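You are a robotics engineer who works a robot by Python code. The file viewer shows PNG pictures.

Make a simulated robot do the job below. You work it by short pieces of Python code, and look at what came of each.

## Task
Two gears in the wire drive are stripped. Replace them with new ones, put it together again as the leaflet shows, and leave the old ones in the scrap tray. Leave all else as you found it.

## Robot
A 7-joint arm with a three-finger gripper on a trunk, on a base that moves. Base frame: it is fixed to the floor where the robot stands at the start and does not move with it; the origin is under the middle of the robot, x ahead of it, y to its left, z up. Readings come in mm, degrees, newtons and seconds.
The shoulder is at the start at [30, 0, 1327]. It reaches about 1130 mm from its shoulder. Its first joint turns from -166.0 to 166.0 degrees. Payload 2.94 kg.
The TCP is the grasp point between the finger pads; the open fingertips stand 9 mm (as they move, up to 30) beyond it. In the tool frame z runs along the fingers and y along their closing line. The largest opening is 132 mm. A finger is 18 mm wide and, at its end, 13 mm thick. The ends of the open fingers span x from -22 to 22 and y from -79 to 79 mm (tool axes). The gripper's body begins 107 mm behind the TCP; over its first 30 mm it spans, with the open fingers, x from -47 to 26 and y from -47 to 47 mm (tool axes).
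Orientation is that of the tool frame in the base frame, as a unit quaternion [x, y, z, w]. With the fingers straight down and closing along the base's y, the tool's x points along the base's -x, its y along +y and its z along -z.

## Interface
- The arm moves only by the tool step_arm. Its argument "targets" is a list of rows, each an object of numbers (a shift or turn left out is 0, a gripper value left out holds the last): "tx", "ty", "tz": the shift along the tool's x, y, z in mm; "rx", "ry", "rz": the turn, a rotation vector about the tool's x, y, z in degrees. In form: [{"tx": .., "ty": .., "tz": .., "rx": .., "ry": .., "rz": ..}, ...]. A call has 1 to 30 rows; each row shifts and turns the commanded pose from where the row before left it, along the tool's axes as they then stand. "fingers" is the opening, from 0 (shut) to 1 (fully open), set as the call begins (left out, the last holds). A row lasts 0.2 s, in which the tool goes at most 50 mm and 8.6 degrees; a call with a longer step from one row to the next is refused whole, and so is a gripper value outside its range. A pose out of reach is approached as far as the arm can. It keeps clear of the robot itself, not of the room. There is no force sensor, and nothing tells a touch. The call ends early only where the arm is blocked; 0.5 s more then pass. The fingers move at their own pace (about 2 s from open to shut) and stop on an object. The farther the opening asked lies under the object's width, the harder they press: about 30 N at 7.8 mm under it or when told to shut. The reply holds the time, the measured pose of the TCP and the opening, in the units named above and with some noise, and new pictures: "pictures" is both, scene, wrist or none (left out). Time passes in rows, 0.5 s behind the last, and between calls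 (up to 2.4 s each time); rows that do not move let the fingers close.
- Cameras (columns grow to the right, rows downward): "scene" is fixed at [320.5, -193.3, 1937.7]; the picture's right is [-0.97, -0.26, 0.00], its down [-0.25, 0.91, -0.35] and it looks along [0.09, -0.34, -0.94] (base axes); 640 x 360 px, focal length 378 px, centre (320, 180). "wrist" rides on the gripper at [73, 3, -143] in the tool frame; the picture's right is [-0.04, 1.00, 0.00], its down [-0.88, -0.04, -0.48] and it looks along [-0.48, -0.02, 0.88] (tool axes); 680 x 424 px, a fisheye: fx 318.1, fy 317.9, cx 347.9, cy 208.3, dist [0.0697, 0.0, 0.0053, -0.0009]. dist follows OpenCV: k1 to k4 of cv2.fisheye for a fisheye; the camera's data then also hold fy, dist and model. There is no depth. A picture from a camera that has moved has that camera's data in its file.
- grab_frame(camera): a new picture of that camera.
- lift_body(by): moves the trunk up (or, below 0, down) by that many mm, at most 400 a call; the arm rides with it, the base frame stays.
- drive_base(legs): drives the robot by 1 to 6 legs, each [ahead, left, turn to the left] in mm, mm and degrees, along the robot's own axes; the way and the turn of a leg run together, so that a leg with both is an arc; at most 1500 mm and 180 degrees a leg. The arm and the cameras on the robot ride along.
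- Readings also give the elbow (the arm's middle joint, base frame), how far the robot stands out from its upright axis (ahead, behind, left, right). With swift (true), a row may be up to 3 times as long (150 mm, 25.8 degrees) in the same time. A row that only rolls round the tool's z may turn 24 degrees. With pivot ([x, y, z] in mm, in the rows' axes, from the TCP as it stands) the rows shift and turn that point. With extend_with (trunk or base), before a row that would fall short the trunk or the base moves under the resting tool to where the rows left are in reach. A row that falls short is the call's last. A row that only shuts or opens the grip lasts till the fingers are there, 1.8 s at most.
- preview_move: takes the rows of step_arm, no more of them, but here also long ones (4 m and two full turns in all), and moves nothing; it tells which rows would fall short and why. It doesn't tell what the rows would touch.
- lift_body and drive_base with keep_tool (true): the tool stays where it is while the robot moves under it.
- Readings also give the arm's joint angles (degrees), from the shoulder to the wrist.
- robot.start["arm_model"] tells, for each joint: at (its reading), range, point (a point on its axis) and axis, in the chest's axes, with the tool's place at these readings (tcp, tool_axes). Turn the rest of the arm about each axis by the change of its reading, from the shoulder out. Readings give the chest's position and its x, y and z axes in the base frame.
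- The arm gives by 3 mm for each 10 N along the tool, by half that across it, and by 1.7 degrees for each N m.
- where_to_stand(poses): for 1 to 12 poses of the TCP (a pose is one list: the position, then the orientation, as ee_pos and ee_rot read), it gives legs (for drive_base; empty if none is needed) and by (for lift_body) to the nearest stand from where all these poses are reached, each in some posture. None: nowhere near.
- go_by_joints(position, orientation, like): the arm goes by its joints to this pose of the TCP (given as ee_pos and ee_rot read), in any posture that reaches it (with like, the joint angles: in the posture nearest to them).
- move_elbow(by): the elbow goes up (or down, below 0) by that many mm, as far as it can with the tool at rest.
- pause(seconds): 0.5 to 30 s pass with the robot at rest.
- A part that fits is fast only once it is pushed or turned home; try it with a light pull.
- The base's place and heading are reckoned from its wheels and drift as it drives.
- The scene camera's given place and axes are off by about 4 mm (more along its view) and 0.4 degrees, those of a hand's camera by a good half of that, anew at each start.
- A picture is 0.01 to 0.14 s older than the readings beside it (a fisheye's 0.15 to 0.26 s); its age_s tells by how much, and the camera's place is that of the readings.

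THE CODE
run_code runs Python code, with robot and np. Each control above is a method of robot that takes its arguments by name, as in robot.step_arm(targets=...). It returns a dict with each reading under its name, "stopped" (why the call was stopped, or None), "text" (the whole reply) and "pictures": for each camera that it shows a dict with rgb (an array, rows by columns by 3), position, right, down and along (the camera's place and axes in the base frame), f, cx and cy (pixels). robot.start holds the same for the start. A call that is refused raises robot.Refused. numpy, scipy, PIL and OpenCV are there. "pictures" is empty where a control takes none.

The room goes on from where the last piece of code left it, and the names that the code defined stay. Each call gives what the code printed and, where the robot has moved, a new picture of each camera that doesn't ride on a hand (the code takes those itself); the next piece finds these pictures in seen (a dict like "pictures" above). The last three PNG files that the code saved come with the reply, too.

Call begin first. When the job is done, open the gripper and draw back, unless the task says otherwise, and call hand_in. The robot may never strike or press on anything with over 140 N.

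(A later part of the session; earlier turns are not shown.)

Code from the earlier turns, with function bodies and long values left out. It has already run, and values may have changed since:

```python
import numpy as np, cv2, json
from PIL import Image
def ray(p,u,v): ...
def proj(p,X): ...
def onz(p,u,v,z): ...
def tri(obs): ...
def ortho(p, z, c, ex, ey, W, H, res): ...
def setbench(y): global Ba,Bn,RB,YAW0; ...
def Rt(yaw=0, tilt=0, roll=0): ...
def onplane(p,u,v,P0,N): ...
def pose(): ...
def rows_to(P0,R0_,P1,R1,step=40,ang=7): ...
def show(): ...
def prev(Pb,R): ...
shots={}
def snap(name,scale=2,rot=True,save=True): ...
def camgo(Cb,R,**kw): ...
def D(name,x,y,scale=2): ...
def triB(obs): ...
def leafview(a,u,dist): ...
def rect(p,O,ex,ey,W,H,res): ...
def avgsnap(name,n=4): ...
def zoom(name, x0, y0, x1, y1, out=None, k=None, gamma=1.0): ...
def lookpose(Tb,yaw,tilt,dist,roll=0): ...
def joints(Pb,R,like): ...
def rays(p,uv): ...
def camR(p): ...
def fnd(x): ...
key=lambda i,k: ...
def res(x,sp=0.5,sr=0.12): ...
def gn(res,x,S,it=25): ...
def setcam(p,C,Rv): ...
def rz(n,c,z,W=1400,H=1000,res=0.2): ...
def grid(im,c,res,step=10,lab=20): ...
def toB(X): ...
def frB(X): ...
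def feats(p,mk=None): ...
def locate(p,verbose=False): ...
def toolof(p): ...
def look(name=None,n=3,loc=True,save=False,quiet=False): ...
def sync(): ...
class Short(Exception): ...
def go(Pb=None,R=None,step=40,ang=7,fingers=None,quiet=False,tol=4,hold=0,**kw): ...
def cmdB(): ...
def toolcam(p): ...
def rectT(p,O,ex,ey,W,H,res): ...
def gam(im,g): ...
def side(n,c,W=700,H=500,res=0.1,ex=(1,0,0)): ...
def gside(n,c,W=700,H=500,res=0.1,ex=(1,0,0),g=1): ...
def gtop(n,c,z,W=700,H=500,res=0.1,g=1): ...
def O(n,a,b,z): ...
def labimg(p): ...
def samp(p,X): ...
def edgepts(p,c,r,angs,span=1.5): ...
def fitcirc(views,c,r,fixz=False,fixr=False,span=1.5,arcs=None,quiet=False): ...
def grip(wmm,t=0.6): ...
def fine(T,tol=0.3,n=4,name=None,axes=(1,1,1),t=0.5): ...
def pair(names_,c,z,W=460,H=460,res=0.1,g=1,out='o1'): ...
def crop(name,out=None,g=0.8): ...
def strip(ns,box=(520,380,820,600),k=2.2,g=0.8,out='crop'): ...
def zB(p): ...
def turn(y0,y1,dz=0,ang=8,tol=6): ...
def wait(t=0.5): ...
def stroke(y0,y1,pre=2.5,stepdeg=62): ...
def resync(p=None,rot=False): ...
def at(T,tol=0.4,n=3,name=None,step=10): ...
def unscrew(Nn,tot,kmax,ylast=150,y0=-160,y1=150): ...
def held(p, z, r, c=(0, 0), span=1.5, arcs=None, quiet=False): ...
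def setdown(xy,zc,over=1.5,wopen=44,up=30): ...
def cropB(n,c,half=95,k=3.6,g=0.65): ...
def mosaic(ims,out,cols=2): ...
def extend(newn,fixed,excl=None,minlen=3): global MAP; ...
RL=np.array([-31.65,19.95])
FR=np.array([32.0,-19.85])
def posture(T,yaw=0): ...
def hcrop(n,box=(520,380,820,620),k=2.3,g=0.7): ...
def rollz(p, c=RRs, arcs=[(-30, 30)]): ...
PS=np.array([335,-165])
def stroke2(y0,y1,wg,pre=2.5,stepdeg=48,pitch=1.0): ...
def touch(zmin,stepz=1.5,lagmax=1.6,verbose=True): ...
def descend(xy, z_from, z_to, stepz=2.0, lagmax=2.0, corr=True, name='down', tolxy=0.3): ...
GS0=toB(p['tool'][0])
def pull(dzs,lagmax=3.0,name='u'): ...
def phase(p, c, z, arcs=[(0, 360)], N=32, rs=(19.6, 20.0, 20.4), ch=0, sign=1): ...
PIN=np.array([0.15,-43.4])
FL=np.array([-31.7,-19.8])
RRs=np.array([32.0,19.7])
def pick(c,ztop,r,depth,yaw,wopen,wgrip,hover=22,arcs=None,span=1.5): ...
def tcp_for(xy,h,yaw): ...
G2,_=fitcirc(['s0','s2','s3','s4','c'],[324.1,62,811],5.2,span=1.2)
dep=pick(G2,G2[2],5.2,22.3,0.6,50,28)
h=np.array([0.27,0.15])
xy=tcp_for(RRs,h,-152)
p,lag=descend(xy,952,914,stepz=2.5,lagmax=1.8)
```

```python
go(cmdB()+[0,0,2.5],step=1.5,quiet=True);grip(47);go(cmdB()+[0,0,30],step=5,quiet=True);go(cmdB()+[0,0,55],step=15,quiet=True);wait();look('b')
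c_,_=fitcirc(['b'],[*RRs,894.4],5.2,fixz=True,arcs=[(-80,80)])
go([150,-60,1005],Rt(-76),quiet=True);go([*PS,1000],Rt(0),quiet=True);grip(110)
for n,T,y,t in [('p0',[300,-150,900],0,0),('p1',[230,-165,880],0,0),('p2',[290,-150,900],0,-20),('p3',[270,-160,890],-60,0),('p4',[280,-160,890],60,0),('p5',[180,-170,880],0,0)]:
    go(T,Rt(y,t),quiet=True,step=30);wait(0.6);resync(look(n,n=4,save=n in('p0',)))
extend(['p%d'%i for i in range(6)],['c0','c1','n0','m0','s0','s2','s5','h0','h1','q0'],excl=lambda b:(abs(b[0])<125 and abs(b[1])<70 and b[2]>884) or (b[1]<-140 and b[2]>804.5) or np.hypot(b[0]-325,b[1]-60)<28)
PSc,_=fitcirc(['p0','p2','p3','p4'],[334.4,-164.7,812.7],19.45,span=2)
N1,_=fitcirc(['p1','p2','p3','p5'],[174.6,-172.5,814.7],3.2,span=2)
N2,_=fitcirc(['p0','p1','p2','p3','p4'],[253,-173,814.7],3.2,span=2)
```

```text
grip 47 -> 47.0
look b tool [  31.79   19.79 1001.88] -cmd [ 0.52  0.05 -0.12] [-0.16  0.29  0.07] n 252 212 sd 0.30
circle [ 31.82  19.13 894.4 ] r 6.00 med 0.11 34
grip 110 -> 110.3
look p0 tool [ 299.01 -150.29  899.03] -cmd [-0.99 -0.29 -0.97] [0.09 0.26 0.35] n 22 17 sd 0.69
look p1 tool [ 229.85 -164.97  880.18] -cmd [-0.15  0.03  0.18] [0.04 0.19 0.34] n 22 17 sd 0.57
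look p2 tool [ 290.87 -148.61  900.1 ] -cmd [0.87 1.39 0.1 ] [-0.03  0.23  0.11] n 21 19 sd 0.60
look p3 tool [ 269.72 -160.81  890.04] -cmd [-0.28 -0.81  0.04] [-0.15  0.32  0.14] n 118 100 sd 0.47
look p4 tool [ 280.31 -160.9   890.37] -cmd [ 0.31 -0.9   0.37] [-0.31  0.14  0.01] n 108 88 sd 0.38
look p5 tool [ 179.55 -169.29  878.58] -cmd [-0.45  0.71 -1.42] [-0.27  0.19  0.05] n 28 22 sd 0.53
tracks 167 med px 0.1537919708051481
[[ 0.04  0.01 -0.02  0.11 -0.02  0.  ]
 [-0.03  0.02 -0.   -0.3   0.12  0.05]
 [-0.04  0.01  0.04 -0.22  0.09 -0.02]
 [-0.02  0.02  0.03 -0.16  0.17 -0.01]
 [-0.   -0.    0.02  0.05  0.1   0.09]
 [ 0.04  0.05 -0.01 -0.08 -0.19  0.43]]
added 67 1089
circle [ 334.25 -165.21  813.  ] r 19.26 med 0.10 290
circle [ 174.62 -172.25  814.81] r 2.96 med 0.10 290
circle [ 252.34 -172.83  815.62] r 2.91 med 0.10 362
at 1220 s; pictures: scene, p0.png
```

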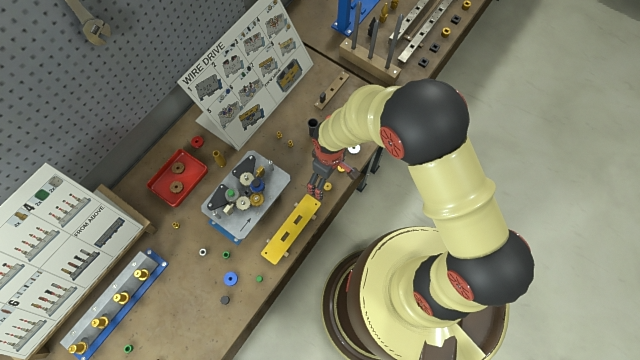

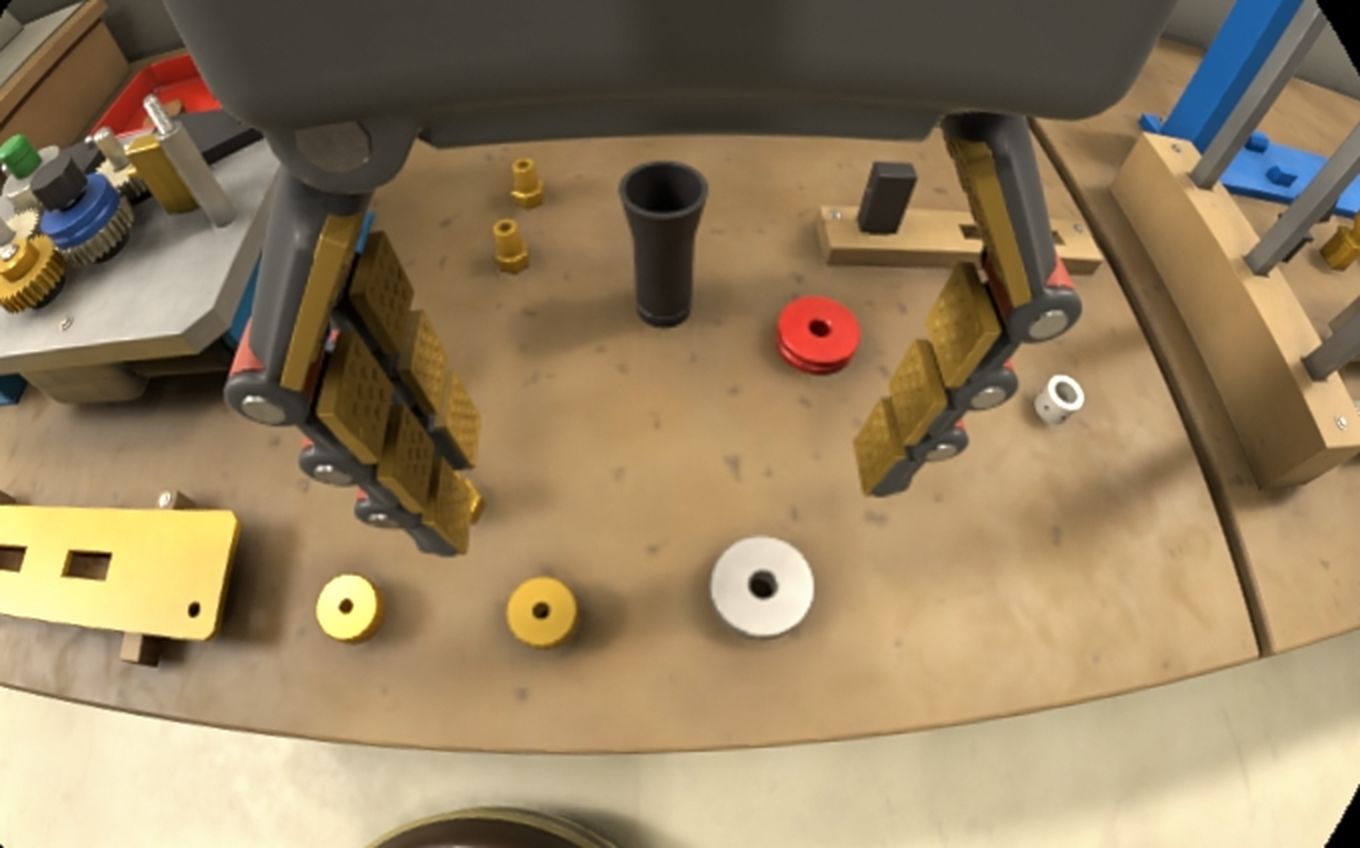

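```python
go([*PSc[:2],900],Rt(0),quiet=True)
dep=pick(PSc,813.0,19.35,21.2,0,50,28);print('depth',dep)
go(cmdB()+[0,0,40],step=8,quiet=True);wait();p=look('a',n=3);h,_=held(p,dep,19.4);held(p,dep,5.4)
go([*PSc[:2],1005],step=30,quiet=True);go([150,-30,1005],Rt(-70),quiet=True);RRs=np.array([31.95,19.65]);xy=tcp_for(RRs,h,-152);go([*xy,1000],Rt(-152));wait();resync()
at([*xy,966],n=2);at([*xy,954],n=3,name='b')
p,lag=descend(xy,952,906.3+dep-3,stepz=2.5,lagmax=1.8);print('roll top',zB(p)-dep)
strip(['a','b','down'],box=(460,300,880,720),k=1.65,g=0.8)
```

```text
grip 50 -> 50.6
  pick err [ 0.45 -0.04 -1.81] r 19.34 [ 0.04 -0.41] 14
  pick err [ 0.31  0.32 -0.37] r 19.33 [ 0.3 -0.2] 13
  pick err [ 0.09  0.33 -0.91] r 19.31 [ 0.38 -0.15] 7
  pick err [ 0.08 -0.1   1.06] r 19.30 [ 0.49 -0.32] 7
  pick err [ 0.41 -0.56 -0.53] r 19.34 [ 0.23 -0.26] 9
  pick err [-0.12 -0.05  0.02] r 19.32 [ 0.17 -0.26] 10
grip 28 -> 37.6
look pk0 tool [ 334.79 -165.86  834.54] -cmd [-0.28 -0.36  2.1 ] [0.01 0.03 0.25] n 14 10 sd 0.58
depth 21.54426763043159
look a tool [ 335.11 -165.39  873.8 ] -cmd [0.03 0.12 1.35] [-0.08  0.    0.21] n 17 15 sd 0.59
held x -0.34 y 0.36 r 19.33
held x -0.57 y 0.64 r 5.22
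go [  31.48   19.78 1000.  ] err [2.33 0.33 0.6 ] [0.11 0.3  0.47] w 37.6 j [0.6, 46.5, 151.3] t 1244.0
look None tool [  33.57   19.89 1001.06] -cmd [2.09 0.1  1.06] [-0.14  0.36  0.3 ] n 236 203 sd 0.30
  fine err [ 0.57 -0.23 -0.74] n 154 sd 0.31
  fine err [0.01 0.8  0.24] n 153 sd 0.30
  fine err [-0.1  -0.11 -0.07] n 139 sd 0.31
  start [ 31.54  19.65 952.05] off 0.05
  z 950.61 lag 1.06 [-0.2  -0.46] 123 w 37.6
  z 947.03 lag -0.02 [0.14 0.51] 122 w 37.6
  z 944.66 lag 0.11 [-0.24 -0.01] 118 w 37.6
  z 942.26 lag 0.21 [-0.23 -0.18] 115 w 37.6
  z 939.83 lag 0.28 [-0.05 -0.15] 115 w 37.6
  z 937.40 lag 0.34 [ 0.07 -0.18] 122 w 37.6
  z 934.95 lag 0.40 [ 0.15 -0.21] 99 w 37.6
  z 933.54 lag 1.49 [ 0.08 -0.22] 107 w 37.6
  z 931.07 lag 1.52 [ 0.29 -0.14] 96 w 37.6
  z 928.64 lag 1.59 [ 0.28 -0.28] 99 w 37.6
  z 927.97 lag 3.41 [-0.1  -0.12] 93 w 37.6
roll top 906.4210941712969
at 1264 s; pictures: scene, crop.png
```

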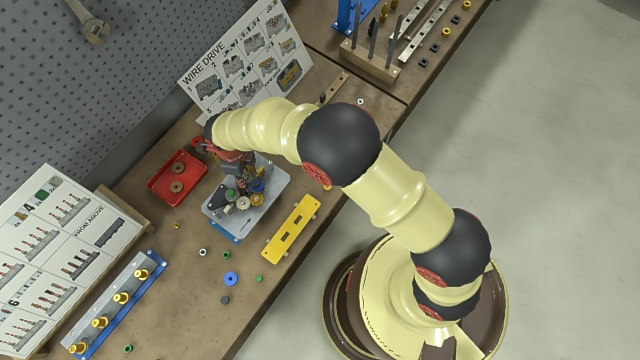

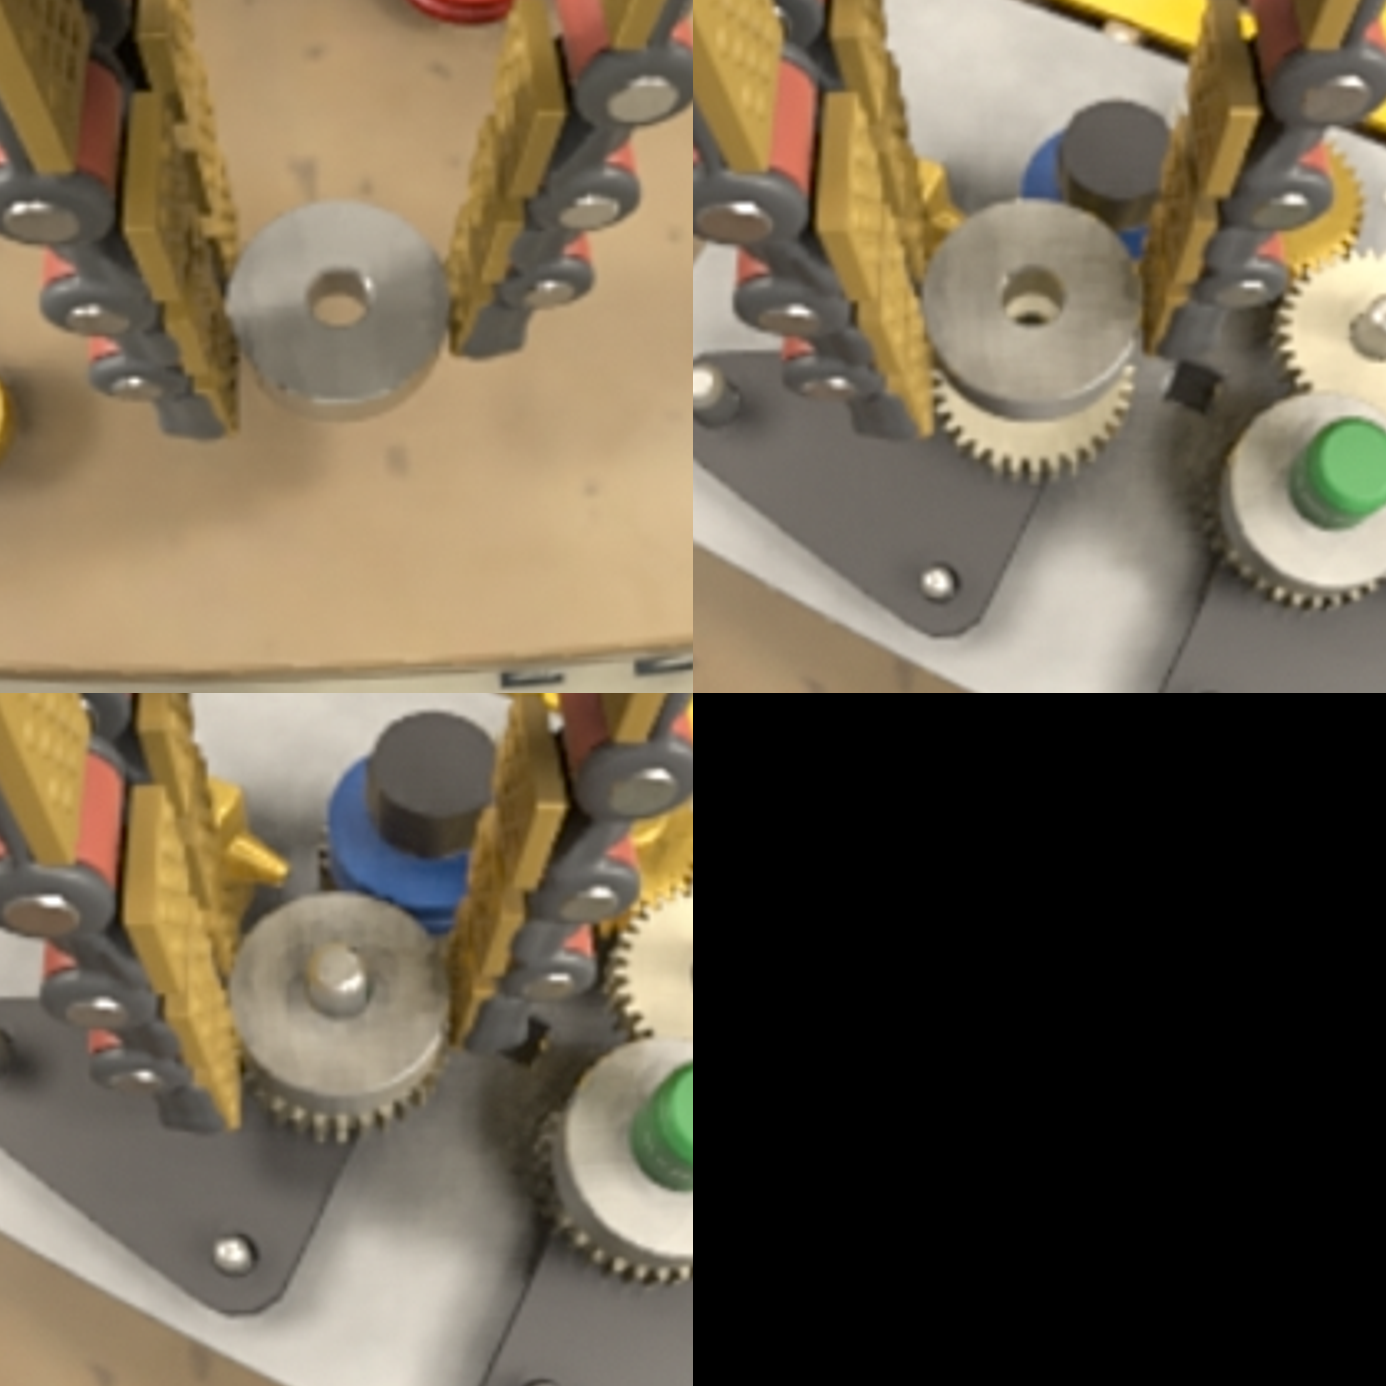

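```python
go(cmdB()+[0,0,2.0],step=1.5,quiet=True);grip(47);go(cmdB()+[0,0,25],step=5,quiet=True);go(cmdB()+[0,0,50],step=15,quiet=True);wait();look('b')
fitcirc(['b'],[*RRs,906.3],19.45,fixz=True)
go([-100,-40,1002],Rt(-76),quiet=True)
PBc,_=fitcirc(['l0','l2','l5','l6','l4'],[-220.2,-107.3,812.7],19.45,span=2)
go([*PBc[:2],1000],Rt(0),quiet=True);wait();resync()
dep=pick(PBc,812.7,19.45,21.2,0,50,28);print('depth',dep)
go(cmdB()+[0,0,40],step=8,quiet=True);wait();p=look('a',n=3);h,_=held(p,dep,19.4);held(p,dep,5.4)
go([*PBc[:2],1005],step=30,quiet=True);xy=tcp_for(FL,h,28);go([*xy,1000],Rt(28));wait();resync()
at([*xy,966],n=2);at([*xy,954],n=3,name='b')
p,lag=descend(xy,952,906.3+dep-3,stepz=2.5,lagmax=2.0);print('roll top',zB(p)-dep)
strip(['a','b','down'],box=(460,300,880,720),k=1.65,g=0.8)
```

```text
grip 47 -> 46.8
look b tool [  31.17   19.88 1002.37] -cmd [-0.44  0.03  0.87] [-0.17  0.31  0.29] n 252 209 sd 0.29
circle [ 32.1   19.01 906.3 ] r 19.36 med 0.10 74
circle [-220.09 -107.39  812.25] r 19.40 med 0.20 351
look None tool [-219.94 -108.68 1002.  ] -cmd [ 0.15 -1.29  2.  ] [-0.24  0.23  0.29] n 152 127 sd 0.35
grip 50 -> 49.9
  pick err [-0.39  0.7   0.96] r 19.33 [-0.03 -0.03] 43
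  pick err [-0.66  0.22  0.6 ] r 19.34 [-0.04 -0.07] 44
  pick err [ 0.6  -0.16 -0.6 ] r 19.23 [-0.08 -0.08] 21
  pick err [ 0.35 -0.5   0.12] r 19.21 [ 0.01 -0.04] 21
  pick err [-0.63 -0.05 -0.17] r 19.20 [-0.06 -0.05] 18
  pick err [-0.1   0.23  0.41] r 19.21 [-0.1  -0.04] 19
grip 28 -> 38.0
look pk0 tool [-219.77 -107.3   833.83] -cmd [ 0.89 -0.09 -0.8 ] [-0.36 -0.01  0.31] n 30 20 sd 0.32
depth 21.127561767226894
look a tool [-220.25 -107.22  873.65] -cmd [ 0.42 -0.   -0.98] [-0.35  0.    0.3 ] n 80 70 sd 0.26
held x 0.01 y 0.42 r 19.18
held x 0.25 y 0.80 r 5.38
go [ -31.33  -19.6  1000.  ] err [ 0.76  2.27 -1.1 ] [-0.05  0.1   0.24] w 38.0 j [0.3, 44.0, -21.4] t 1295.2
look None tool [-31.28 -18.44 999.  ] -cmd [ 0.05  1.15 -1.  ] [0.07 0.17 0.23] n 297 280 sd 0.25
  fine err [-0.29  0.16  0.69] n 246 sd 0.23
  fine err [-0.52 -0.29 -0.43] n 258 sd 0.23
  fine err [ 0.54 -0.01 -0.16] n 251 sd 0.22
  fine err [ 0.29 -0.4  -0.23] n 236 sd 0.23
  start [-31.37 -19.04 952.03] off 0.03
  z 949.11 lag -0.42 [ 0.23 -0.54] 242 w 38.0
  z 946.95 lag -0.08 [-0.39  0.16] 238 w 38.0
  z 944.80 lag 0.26 [0.08 0.66] 231 w 38.0
  z 942.33 lag 0.30 [-0.03  0.09] 243 w 38.0
  z 940.06 lag 0.53 [-0.05  0.12] 223 w 38.0
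  z 937.69 lag 0.66 [-0.28 -0.04] 225 w 38.0
  z 934.83 lag 0.29 [-0.42 -0.2 ] 233 w 38.0
  z 932.93 lag 0.90 [-0.13 -0.11] 225 w 38.0
  z 930.14 lag 0.61 [-0.14 -0.21] 215 w 38.0
  z 928.28 lag 1.25 [ 0.07 -0.03] 206 w 38.0
  z 927.63 lag 3.10 [0.11 0.1 ] 209 w 38.0
roll top 906.5032451899367
at 1315 s; pictures: scene, crop.png
```

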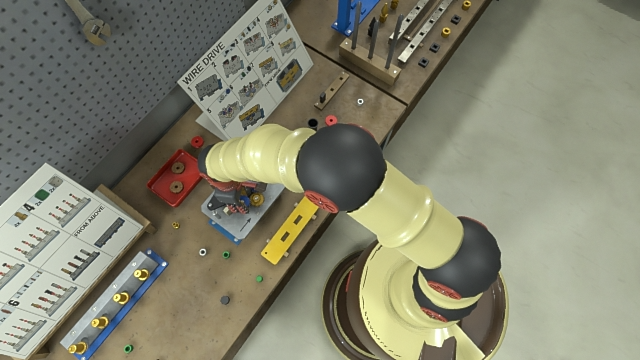

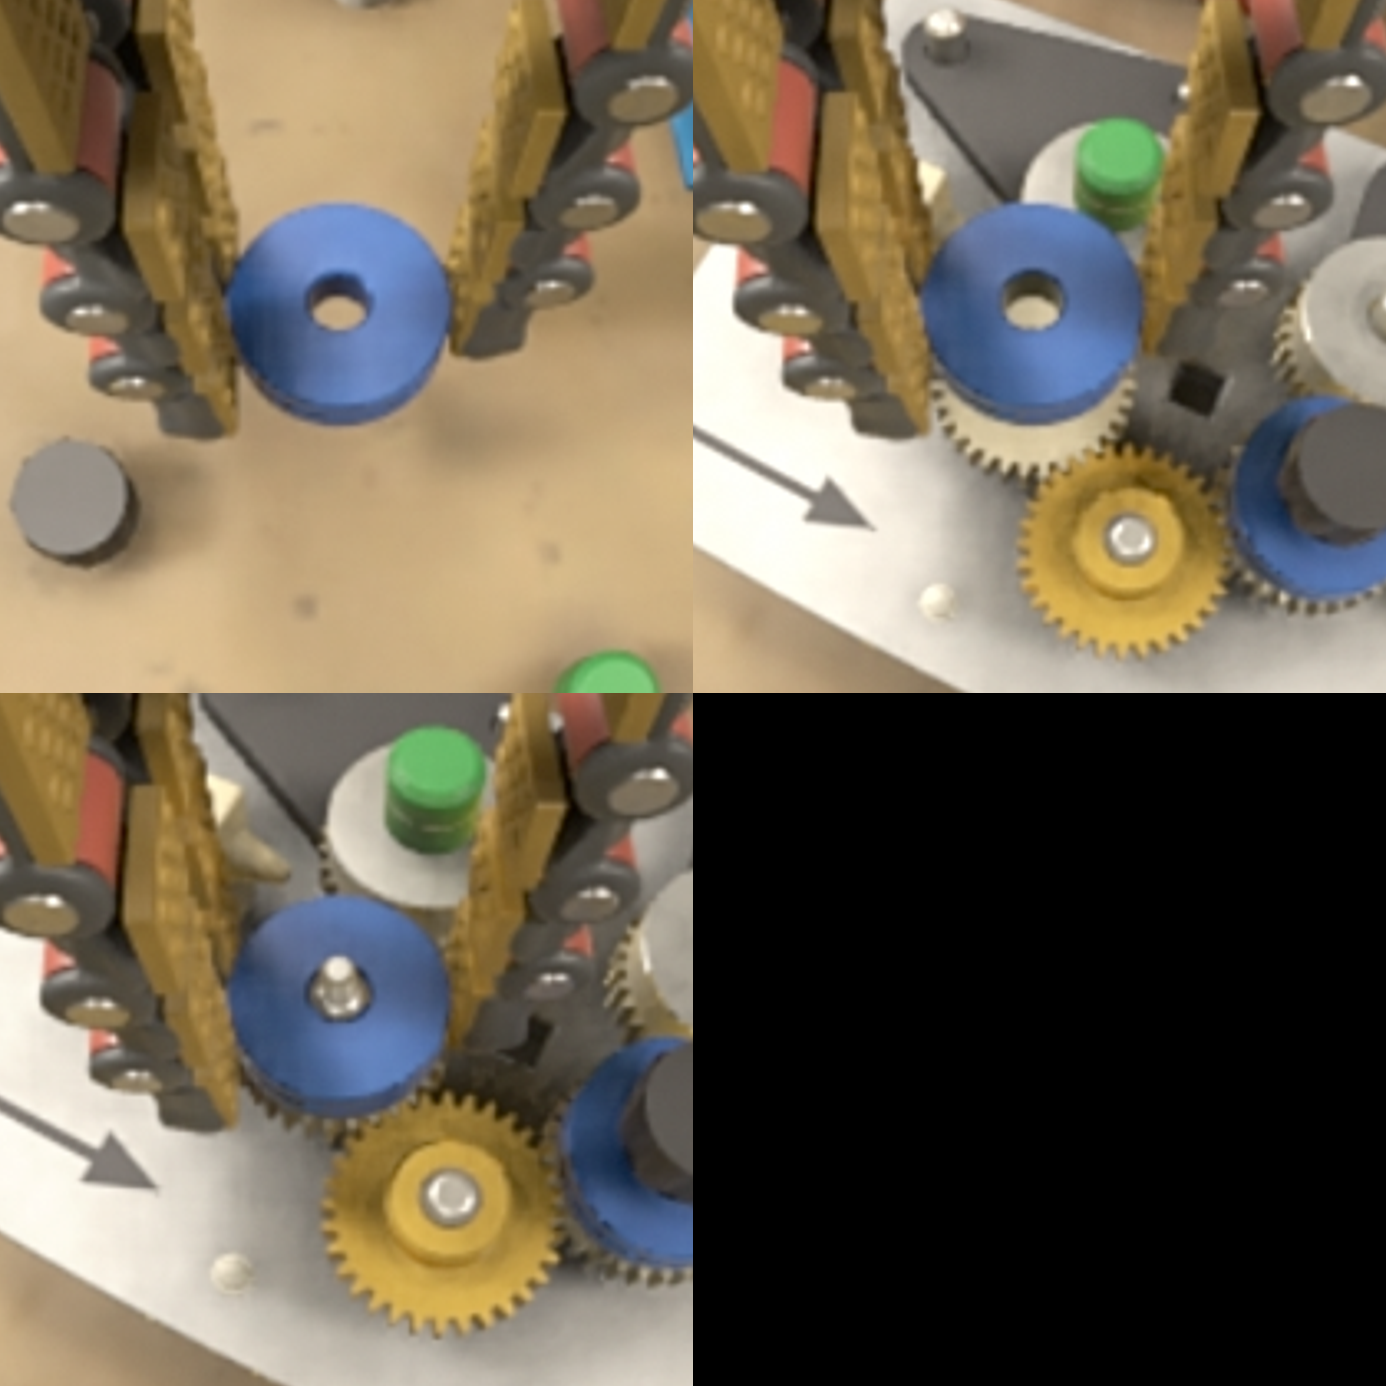

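```python
go(cmdB()+[0,0,2.0],step=1.5,quiet=True);grip(47);go(cmdB()+[0,0,25],step=5,quiet=True);go(cmdB()+[0,0,50],step=15,quiet=True)
go([200,0,1005],Rt(-40),quiet=True);grip(24);go([*GS0[:2],1000],Rt(-90),quiet=True);go([*GS0[:2],915],step=25,quiet=True);wait();resync()
print(GS0)
at([*GS0[:2],895],n=2);at([*GS0[:2],875.4],n=4,name='a',step=5)
grip(0)
ok,b0=pull((2.5,7,14,24));print(b0)
def tcrop(n,depth,W=500,H=600,res=0.06,g=0.5):
    im=gam(rectT(shots[n],[5,0,depth],[0,-1,0],[-1,0,0],W,H,res),g).copy()
    for y in range(-10,11,5):
        for x in range(-10,21,5): cv2.circle(im,(int(W/2-y/res),int(H/2+(x-5)/res)),1,(0,255,255),-1)
    return im
mosaic([tcrop('u3',21.6),tcrop('u1',21.6+b0[2]-874.8)],'o1')
strip(['u3','u1'],box=(520,380,820,700),k=2.3,g=0.55)
```

```text
grip 47 -> 47.3
grip 24 -> 23.9
look None tool [417.05  20.37 913.15] -cmd [-1.82  1.31 -1.85] [-0.07  0.17  0.37] n 79 64 sd 0.37
[418.87  19.05 874.8 ]
  fine err [ 0.39 -0.3  -0.11] n 58 sd 0.35
  fine err [-0.45  0.32 -0.5 ] n 61 sd 0.30
  fine err [ 0.57  0.19 -0.41] n 56 sd 0.31
  fine err [ 0.55  0.24 -0.4 ] n 57 sd 0.31
  fine err [-0.51 -0.17 -0.44] n 59 sd 0.31
grip 0 -> 11.9
look u0 tool [419.77  19.24 875.73] -cmd [ 0.39  0.01 -0.12] [-0.19  0.2   0.38] n 70 56 sd 0.32
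  moved [-0.09 -0.13  2.3 ] lag 0.2 11.9
  moved [-0.2  -0.01  6.6 ] lag 0.4 11.9
  moved [-0.46  0.9  13.56] lag 0.4 11.9
  moved [-0.7  -0.26 22.91] lag 1.1 11.9
[419.77  19.24 875.73]
at 1344 s; pictures: scene, o1.png, crop.png
```

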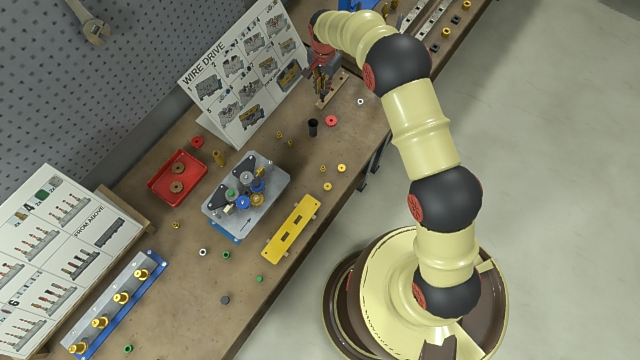

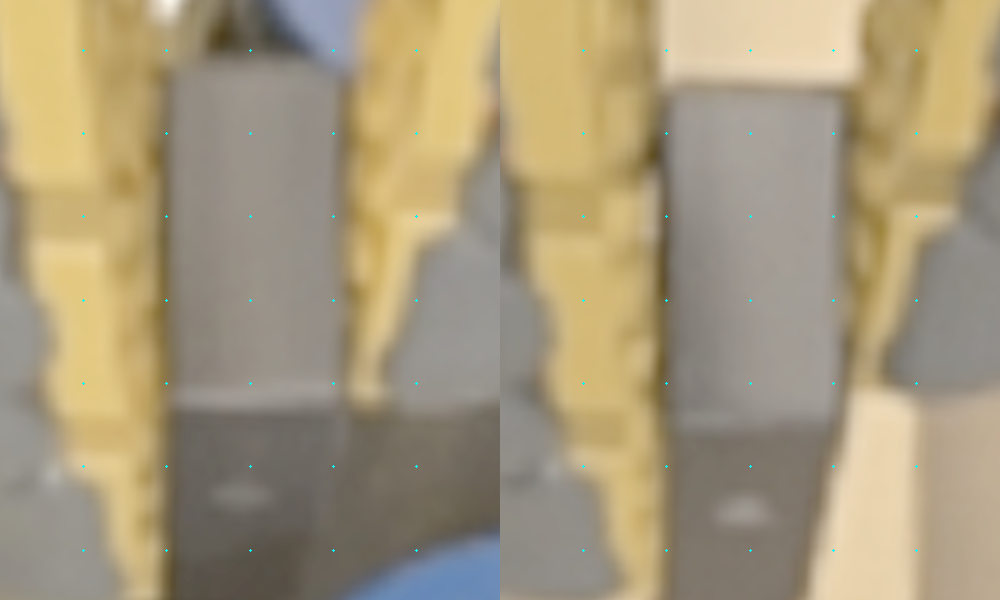

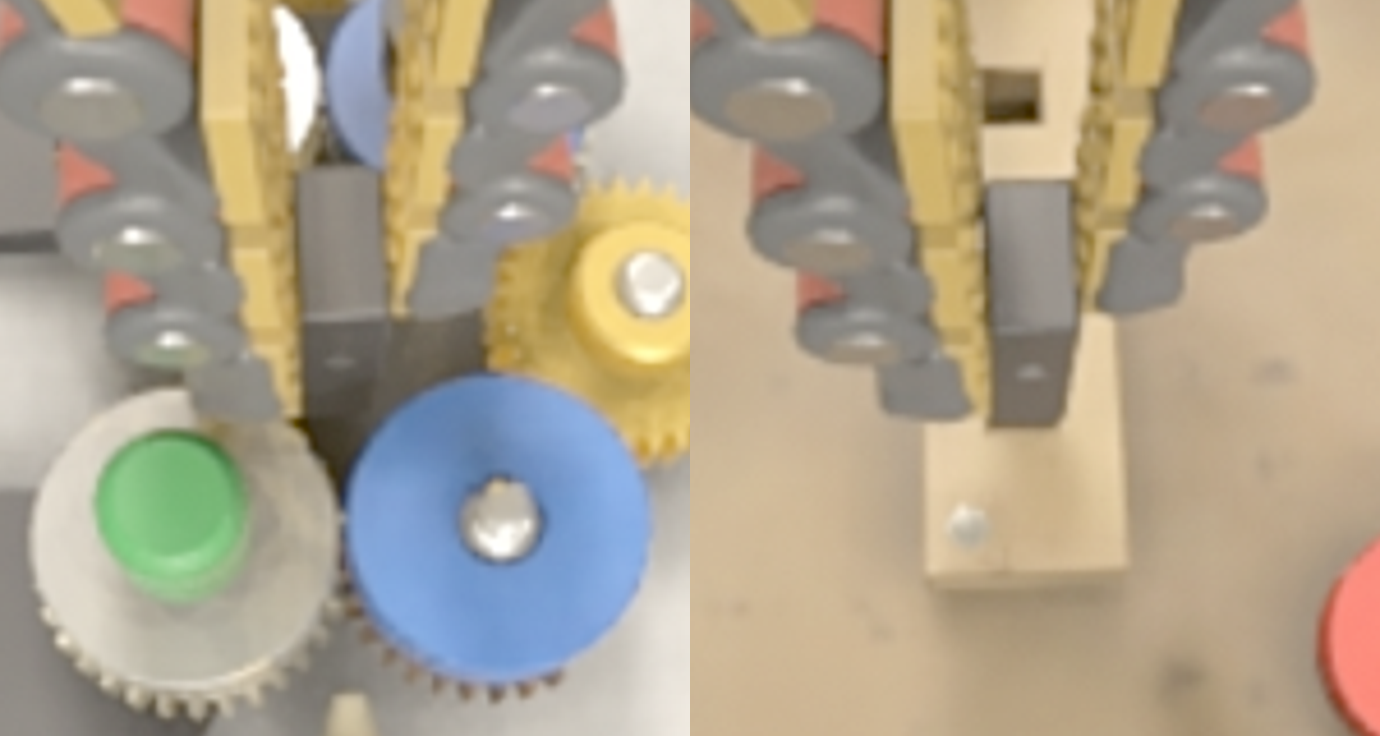

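```python
go(cmdB()+[0,0,135],step=25,quiet=True);xy=np.array([2.85,-0.4]);go([*xy,1033],step=35);wait();resync()
at([*xy,995],n=3);at([*xy,975],n=2,step=5);at([*xy,958],n=3,step=4,name='b')
p,lag=descend(xy,956,934.5,stepz=2.0,lagmax=1.9);print(zB(p))
strip(['b','down'],box=(480,330,860,710),k=1.8,g=0.6)
```

```text
go [   2.85   -0.4  1033.  ] err [ 3.79 -0.57 -1.9 ] [-0.12  0.22  0.54] w 11.9 j [0.4, 48.7, 92.4] t 1348.8
look None tool [   5.5    -0.63 1032.39] -cmd [ 2.65 -0.23 -0.61] [-0.1   0.21  0.41] n 114 99 sd 0.40
  fine err [ 0.62  0.16 -0.46] n 93 sd 0.34
  fine err [0.14 0.02 0.14] n 93 sd 0.33
  fine err [ 0.32 -0.04  0.09] n 97 sd 0.32
  fine err [-0.25 -0.07  0.07] n 84 sd 0.33
  start [  3.61  -0.07 956.06] off 0.06
  z 953.85 lag -0.21 [ 0.14 -0.18] 80 w 11.9
  z 951.95 lag -0.11 [-0.08 -0.57] 76 w 11.9
  z 950.07 lag 0.01 [0.01 0.57] 88 w 11.9
  z 948.50 lag 0.44 [-0.24  0.5 ] 83 w 11.9
  z 946.63 lag 0.57 [0.41 0.32] 86 w 11.9
  z 944.44 lag 0.38 [0.09 0.17] 79 w 11.9
  z 942.61 lag 0.55 [-0.06 -0.14] 83 w 11.9
  z 940.14 lag 0.08 [-0.1  -0.29] 79 w 11.9
  z 938.01 lag -0.05 [-0.08 -0.16] 86 w 11.9
  z 936.87 lag 0.81 [-0.04 -0.24] 76 w 11.9
  z 936.75 lag 2.69 [-0.05 -0.16] 84 w 11.9
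936.7520118894358
at 1370 s; pictures: scene, crop.png
```

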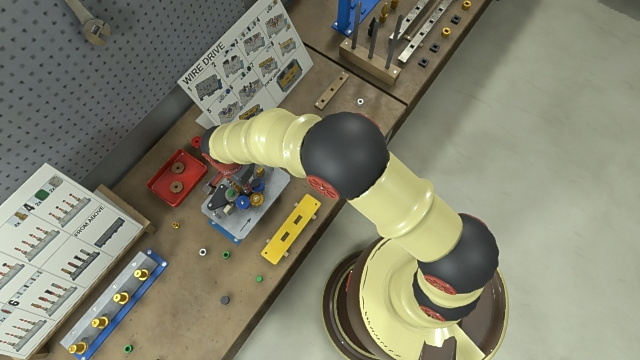

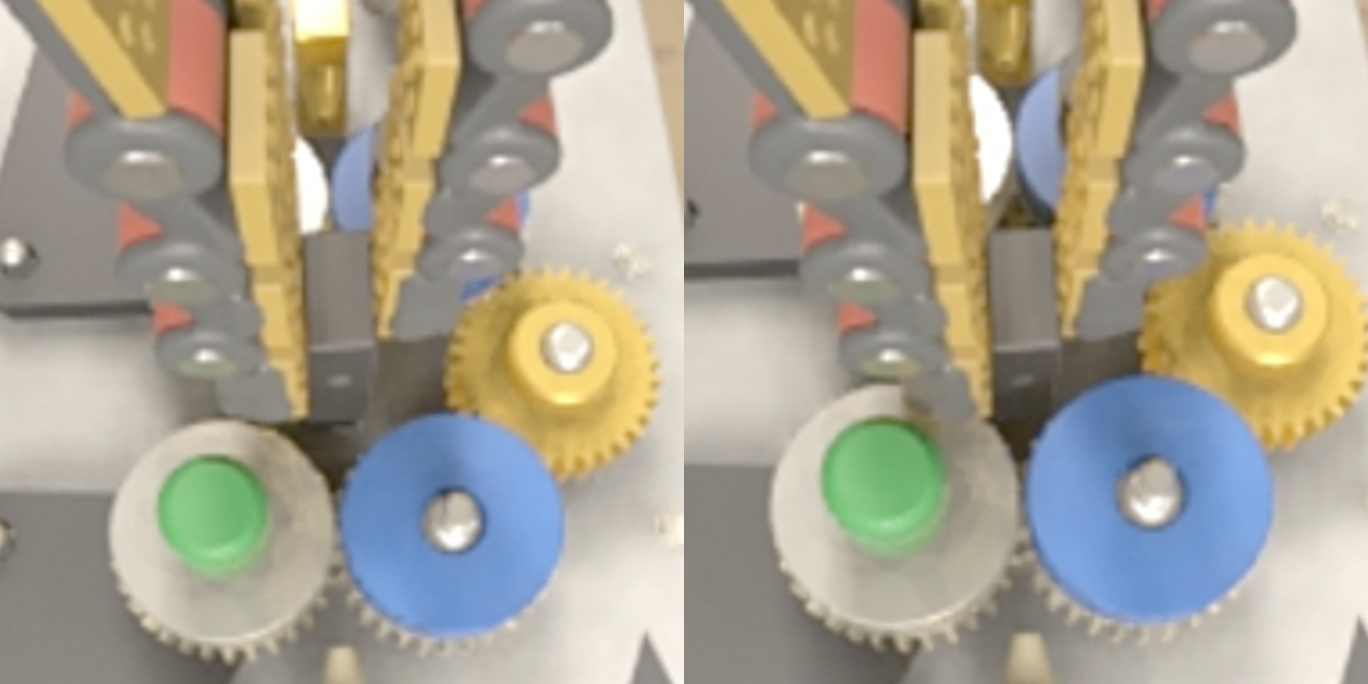

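```python
go(cmdB()+[0,0,2.0],step=1.5,quiet=True);grip(19);go(cmdB()+[0,0,22],step=5,quiet=True);go([3,0,985],step=15,quiet=True);grip(100)
go([0,0,965],Rt(-90));wait();resync(look('v0',n=3))
go([0,0,965],Rt(0,-28));wait();resync(look('v1',n=3))
go([0,-45,968],Rt(0,15));wait();resync(look('v2',n=3))
for c in (FL,RRs,RL,FR): fitcirc(['v0','v1','v2'],[*c,906.3],19.45)
mosaic([gside(n,(0,-6,905),450,400,0.1,g=0.45) for n in ('q12','v2')]+[gtop(n,(0,0),915,450,400,0.1,g=0.45) for n in ('q1','v1')]+[gtop(n,RRs,917,450,400,0.06,g=0.9) for n in ('v1','v2')],'o1')
go([0,-45,1000],Rt(0))
PGc,_=fitcirc(['l0','l5','l6'],[-171,-175.5,817.7],8.7,span=2)
PKc,_=fitcirc(['l0','l5','l6','l2'],[-240,-174.5,818.5],11.5,span=2)
```

```text
grip 19 -> 19.2
grip 100 -> 99.7
go [  0.   0. 965.] err [ 0.79 -0.21 -0.6 ] [-0.06  0.32  0.38] w 99.7 j [0.7, 41.3, 92.5] t 1377.1
look v0 tool [  0.82   0.48 964.88] -cmd [ 0.82  0.48 -0.12] [-0.09  0.47  0.36] n 131 117 sd 0.30
go [  0.   0. 965.] err [ 1.08 -1.81 -1.5 ] [-0.27  0.16  0.3 ] w 99.7 j [1.5, 76.7, 1.9] t 1380.9
look v1 tool [ -0.65  -0.31 965.04] -cmd [-0.65 -0.31  0.04] [-0.24  0.15  0.18] n 205 173 sd 0.19
go [  0. -45. 968.] err [ 0.59 -0.67  0.2 ] [0.12 0.27 0.49] w 99.7 j [-1.8, 19.5, 5.5] t 1383.8
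look v2 tool [  0.26 -46.91 968.91] -cmd [ 0.26 -1.91  0.91] [-0.08  0.29  0.51] n 230 207 sd 0.19
circle [-31.71 -19.85 906.41] r 19.44 med 0.20 194
circle [ 32.18  19.19 906.18] r 19.38 med 0.19 194
circle [-31.71  20.15 905.93] r 19.58 med 0.12 197
circle [ 31.84 -19.96 905.9 ] r 19.57 med 0.12 181
go [   0.  -45. 1000.] err [-0.6   1.34 -2.  ] [-0.2   0.43 -0.08] w 99.7 j [0.6, 42.7, 3.4] t 1386.0
circle [-171.34 -175.71  816.63] r 8.83 med 0.10 166
circle [-240.47 -174.93  819.43] r 11.62 med 0.07 235
at 1386 s; pictures: scene, o1.png
```

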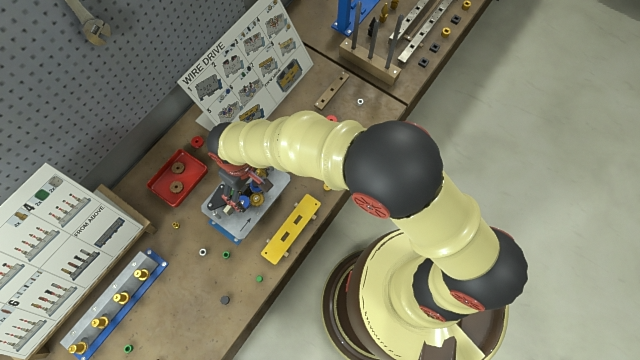

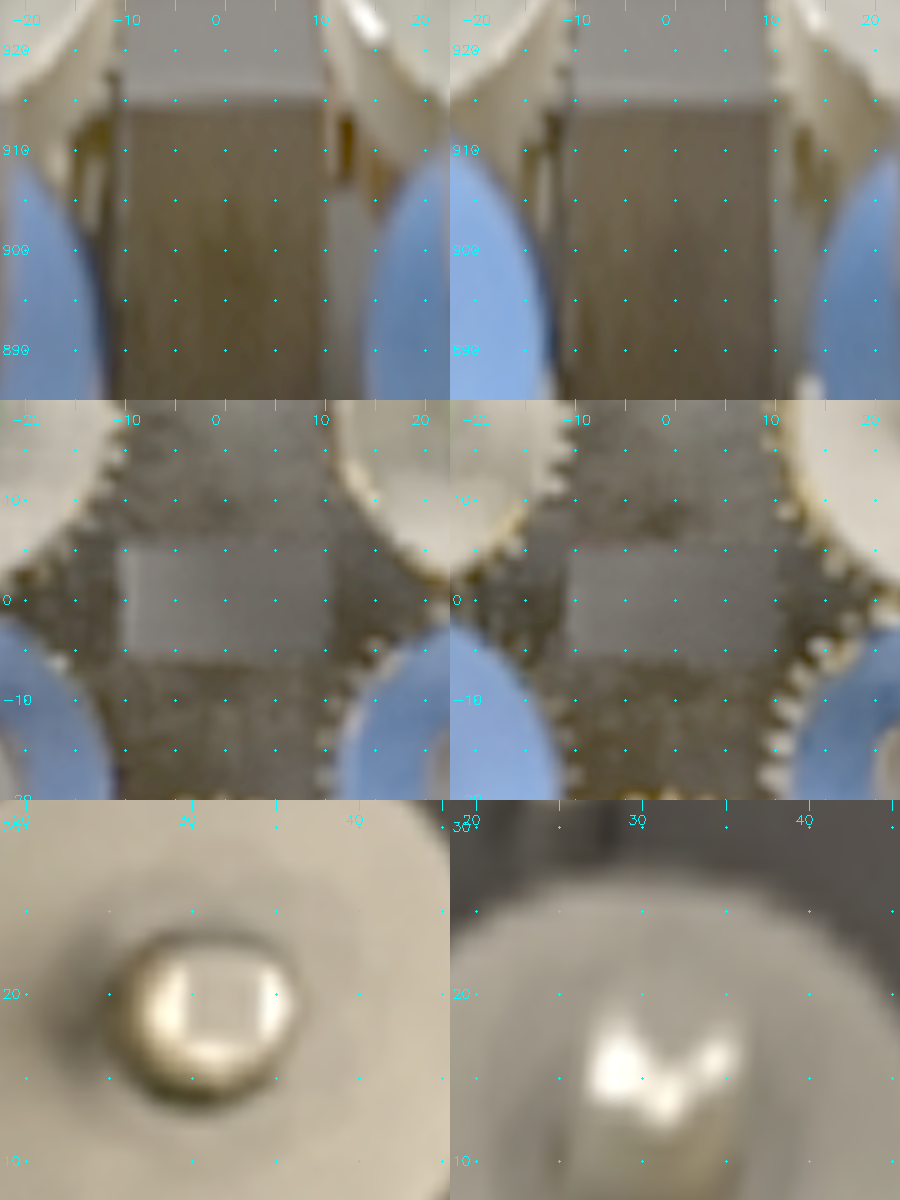

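```python
RRs=np.array([31.85,19.45])
go([*PGc[:2],1000],quiet=True);wait();resync()
dep=pick(PGc,816.8,8.8,16.3,0,30,6);print('depth',dep)
go(cmdB()+[0,0,40],step=8,quiet=True);wait();p=look('a',n=3);h,_=held(p,dep,8.8)
go([*PGc[:2],1000],step=30,quiet=True);xy=tcp_for(RRs,h,-45);go([*xy,1000],Rt(-45));wait();resync()
at([*xy,968],n=2);at([*xy,955],n=3,name='b')
p,lag=descend(xy,953,923.5+dep-3,stepz=2.0,lagmax=2.2);print('cap ring',zB(p)-dep,'(first 923.5)');held(p,dep,8.8)
strip(['a','b','down'],box=(480,300,860,680),k=1.8,g=0.7)
```

```text
look None tool [-172.08 -174.72  999.52] -cmd [-0.74  0.99 -0.48] [-0.11  0.33  0.11] n 144 129 sd 0.36
grip 30 -> 29.5
  pick err [-0.27  1.07 -0.82] r 8.82 [-0.11  0.24] 34
  pick err [ 0.12 -0.32 -0.31] r 8.98 [0.04 0.02] 37
  pick err [-0.21  0.05 -0.6 ] r 8.77 [-0.07  0.31] 24
grip 6 -> 16.6
look pk0 tool [-171.68 -175.66  832.91] -cmd [-0.13 -0.81  0.46] [-0.29 -0.03  0.14] n 35 30 sd 0.37
depth 16.105969531521623
look a tool [-171.16 -175.6   872.94] -cmd [ 0.39 -0.74  0.5 ] [-0.29 -0.04  0.13] n 62 54 sd 0.36
held x 0.30 y 0.56 r 8.90
go [  32.46   19.26 1000.  ] err [-0.    0.75 -3.1 ] [-0.31  0.18  0.14] w 16.6 j [0.3, 46.6, 44.9] t 1405.9
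look None tool [ 31.96  19.43 997.85] -cmd [-0.5   0.16 -2.15] [-0.24  0.17  0.23] n 153 137 sd 0.33
  fine err [-0.11 -0.65 -0.76] n 110 sd 0.35
  fine err [-0.69  0.44 -0.34] n 103 sd 0.37
  fine err [ 0.92  0.36 -0.28] n 82 sd 0.38
  fine err [0.31 0.11 0.35] n 75 sd 0.36
  start [ 33.21  19.36 953.1 ] off 0.10
  z 951.37 lag 0.27 [-0.12 -0.65] 82 w 16.6
  z 949.44 lag 0.34 [-0.06 -0.35] 76 w 16.6
  z 947.36 lag 0.26 [0.12 0.69] 81 w 16.6
  z 945.53 lag 0.43 [0.01 0.48] 75 w 16.6
  z 943.76 lag 0.65 [-0.09  0.27] 75 w 16.6
  z 941.78 lag 0.68 [0.03 0.05] 80 w 16.6
  z 938.97 lag -0.13 [-0.04 -0.03] 68 w 16.6
  z 939.15 lag 2.04 [0.07 0.2 ] 74 w 16.6
  z 939.17 lag 4.07 [0.02 0.24] 74 w 16.6
cap ring 923.0624484115938 (first 923.5)
held x 0.30 y 0.54 r 8.86
at 1424 s; pictures: scene, crop.png
```

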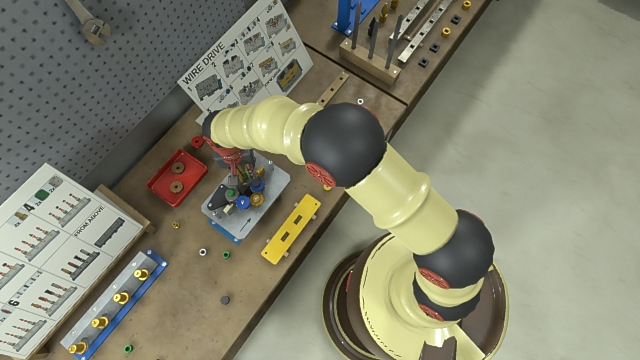

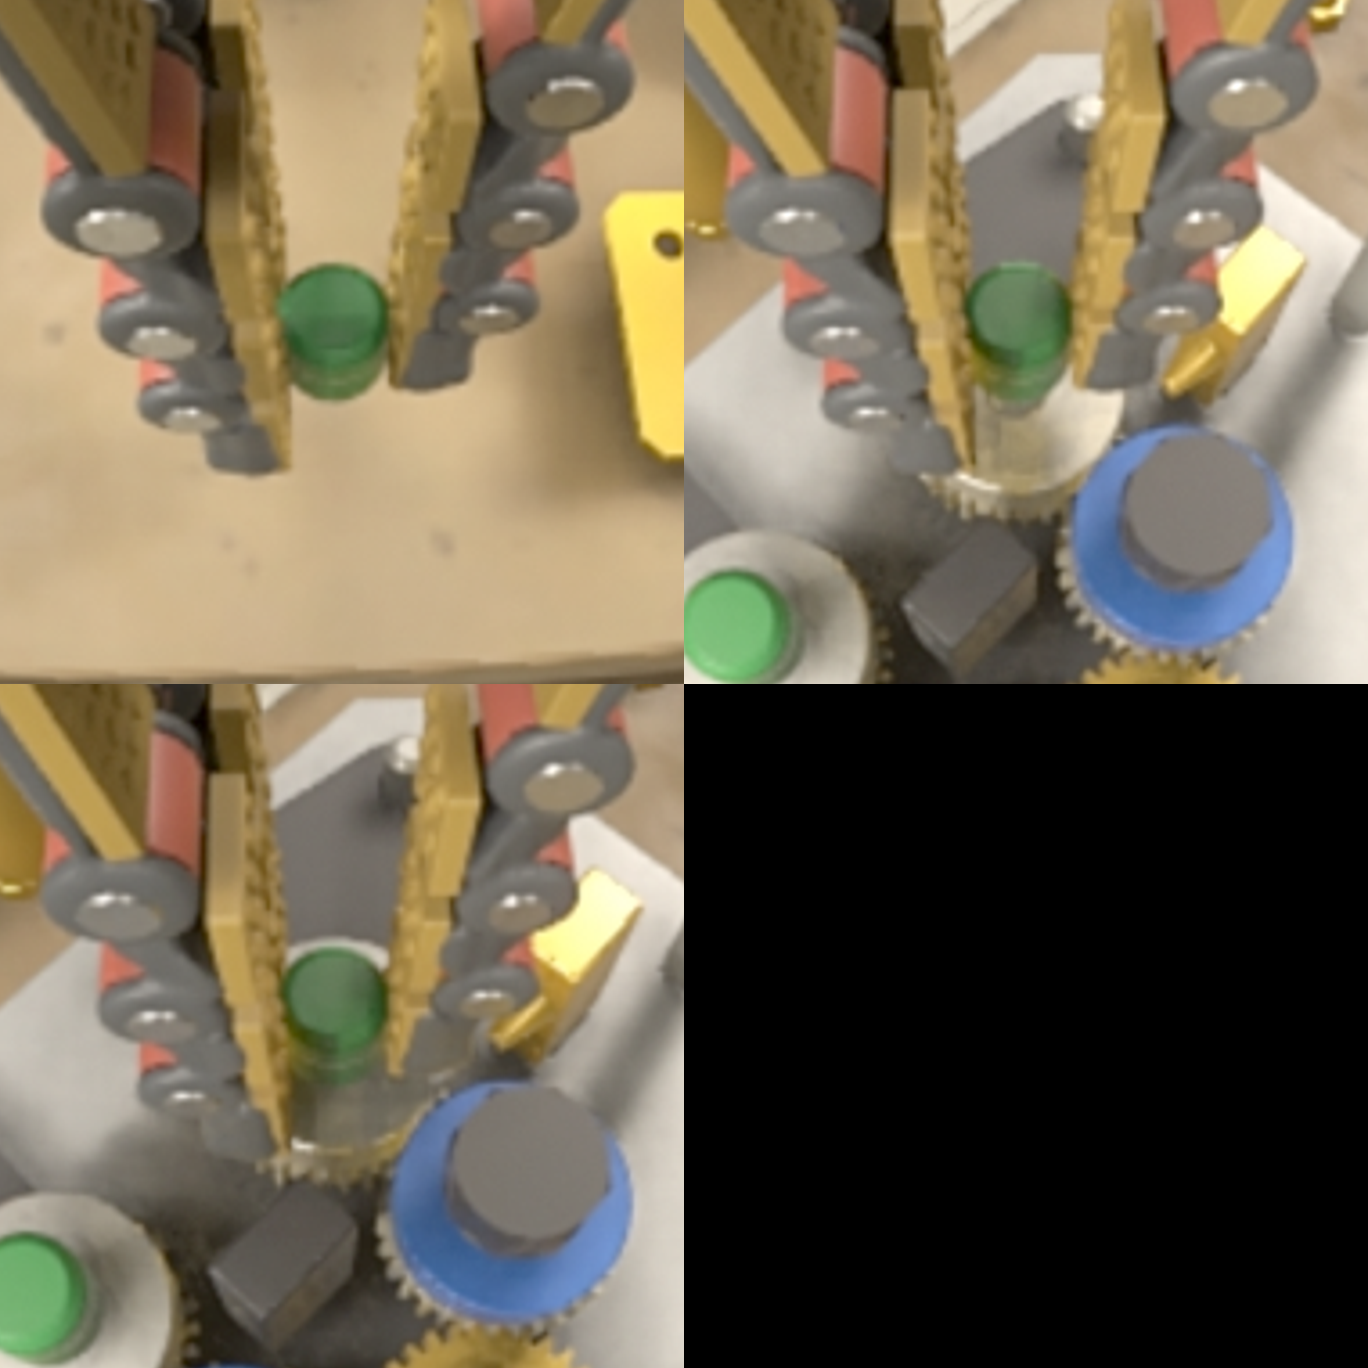

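```python
c0=cmdB()
go(c0+[0,0,-3],step=1,quiet=True,tol=12);wait();p=look('g0');z0=zB(p);held(p,dep,8.8)
go([c0[0],c0[1],939.2],step=2,quiet=True,tol=12);wait();p=look('g1')
go([c0[0],c0[1],944.0],step=1,quiet=True,tol=12);wait();p=look('g2');print('rise',zB(p)-z0)
mosaic([gtop(n,(70,45),884.4,600,500,0.12,0.6) for n in ('g1','g2')],'o1')
strip(['g1','g2'],box=(480,300,860,680),k=1.8,g=0.7)
go([c0[0],c0[1],936.5],step=1,quiet=True,tol=12);wait();p=look('g3')
```

```text
look g0 tool [ 32.45  19.58 939.09] -cmd [0.73 0.58 7.09] [-0.3   0.07  0.21] n 87 72 sd 0.36
held x 0.28 y 0.54 r 8.84
look g1 tool [ 32.44  19.5  939.19] -cmd [ 0.72  0.5  -0.01] [-0.29  0.11  0.22] n 88 75 sd 0.34
look g2 tool [ 32.74  19.55 943.26] -cmd [ 1.02  0.55 -0.74] [-0.28  0.19  0.22] n 97 77 sd 0.36
rise 4.17483897648242
look g3 tool [ 32.54  19.45 939.08] -cmd [0.82 0.45 2.58] [-0.25  0.11  0.22] n 88 75 sd 0.36
at 1431 s; pictures: scene, o1.png, crop.png
```

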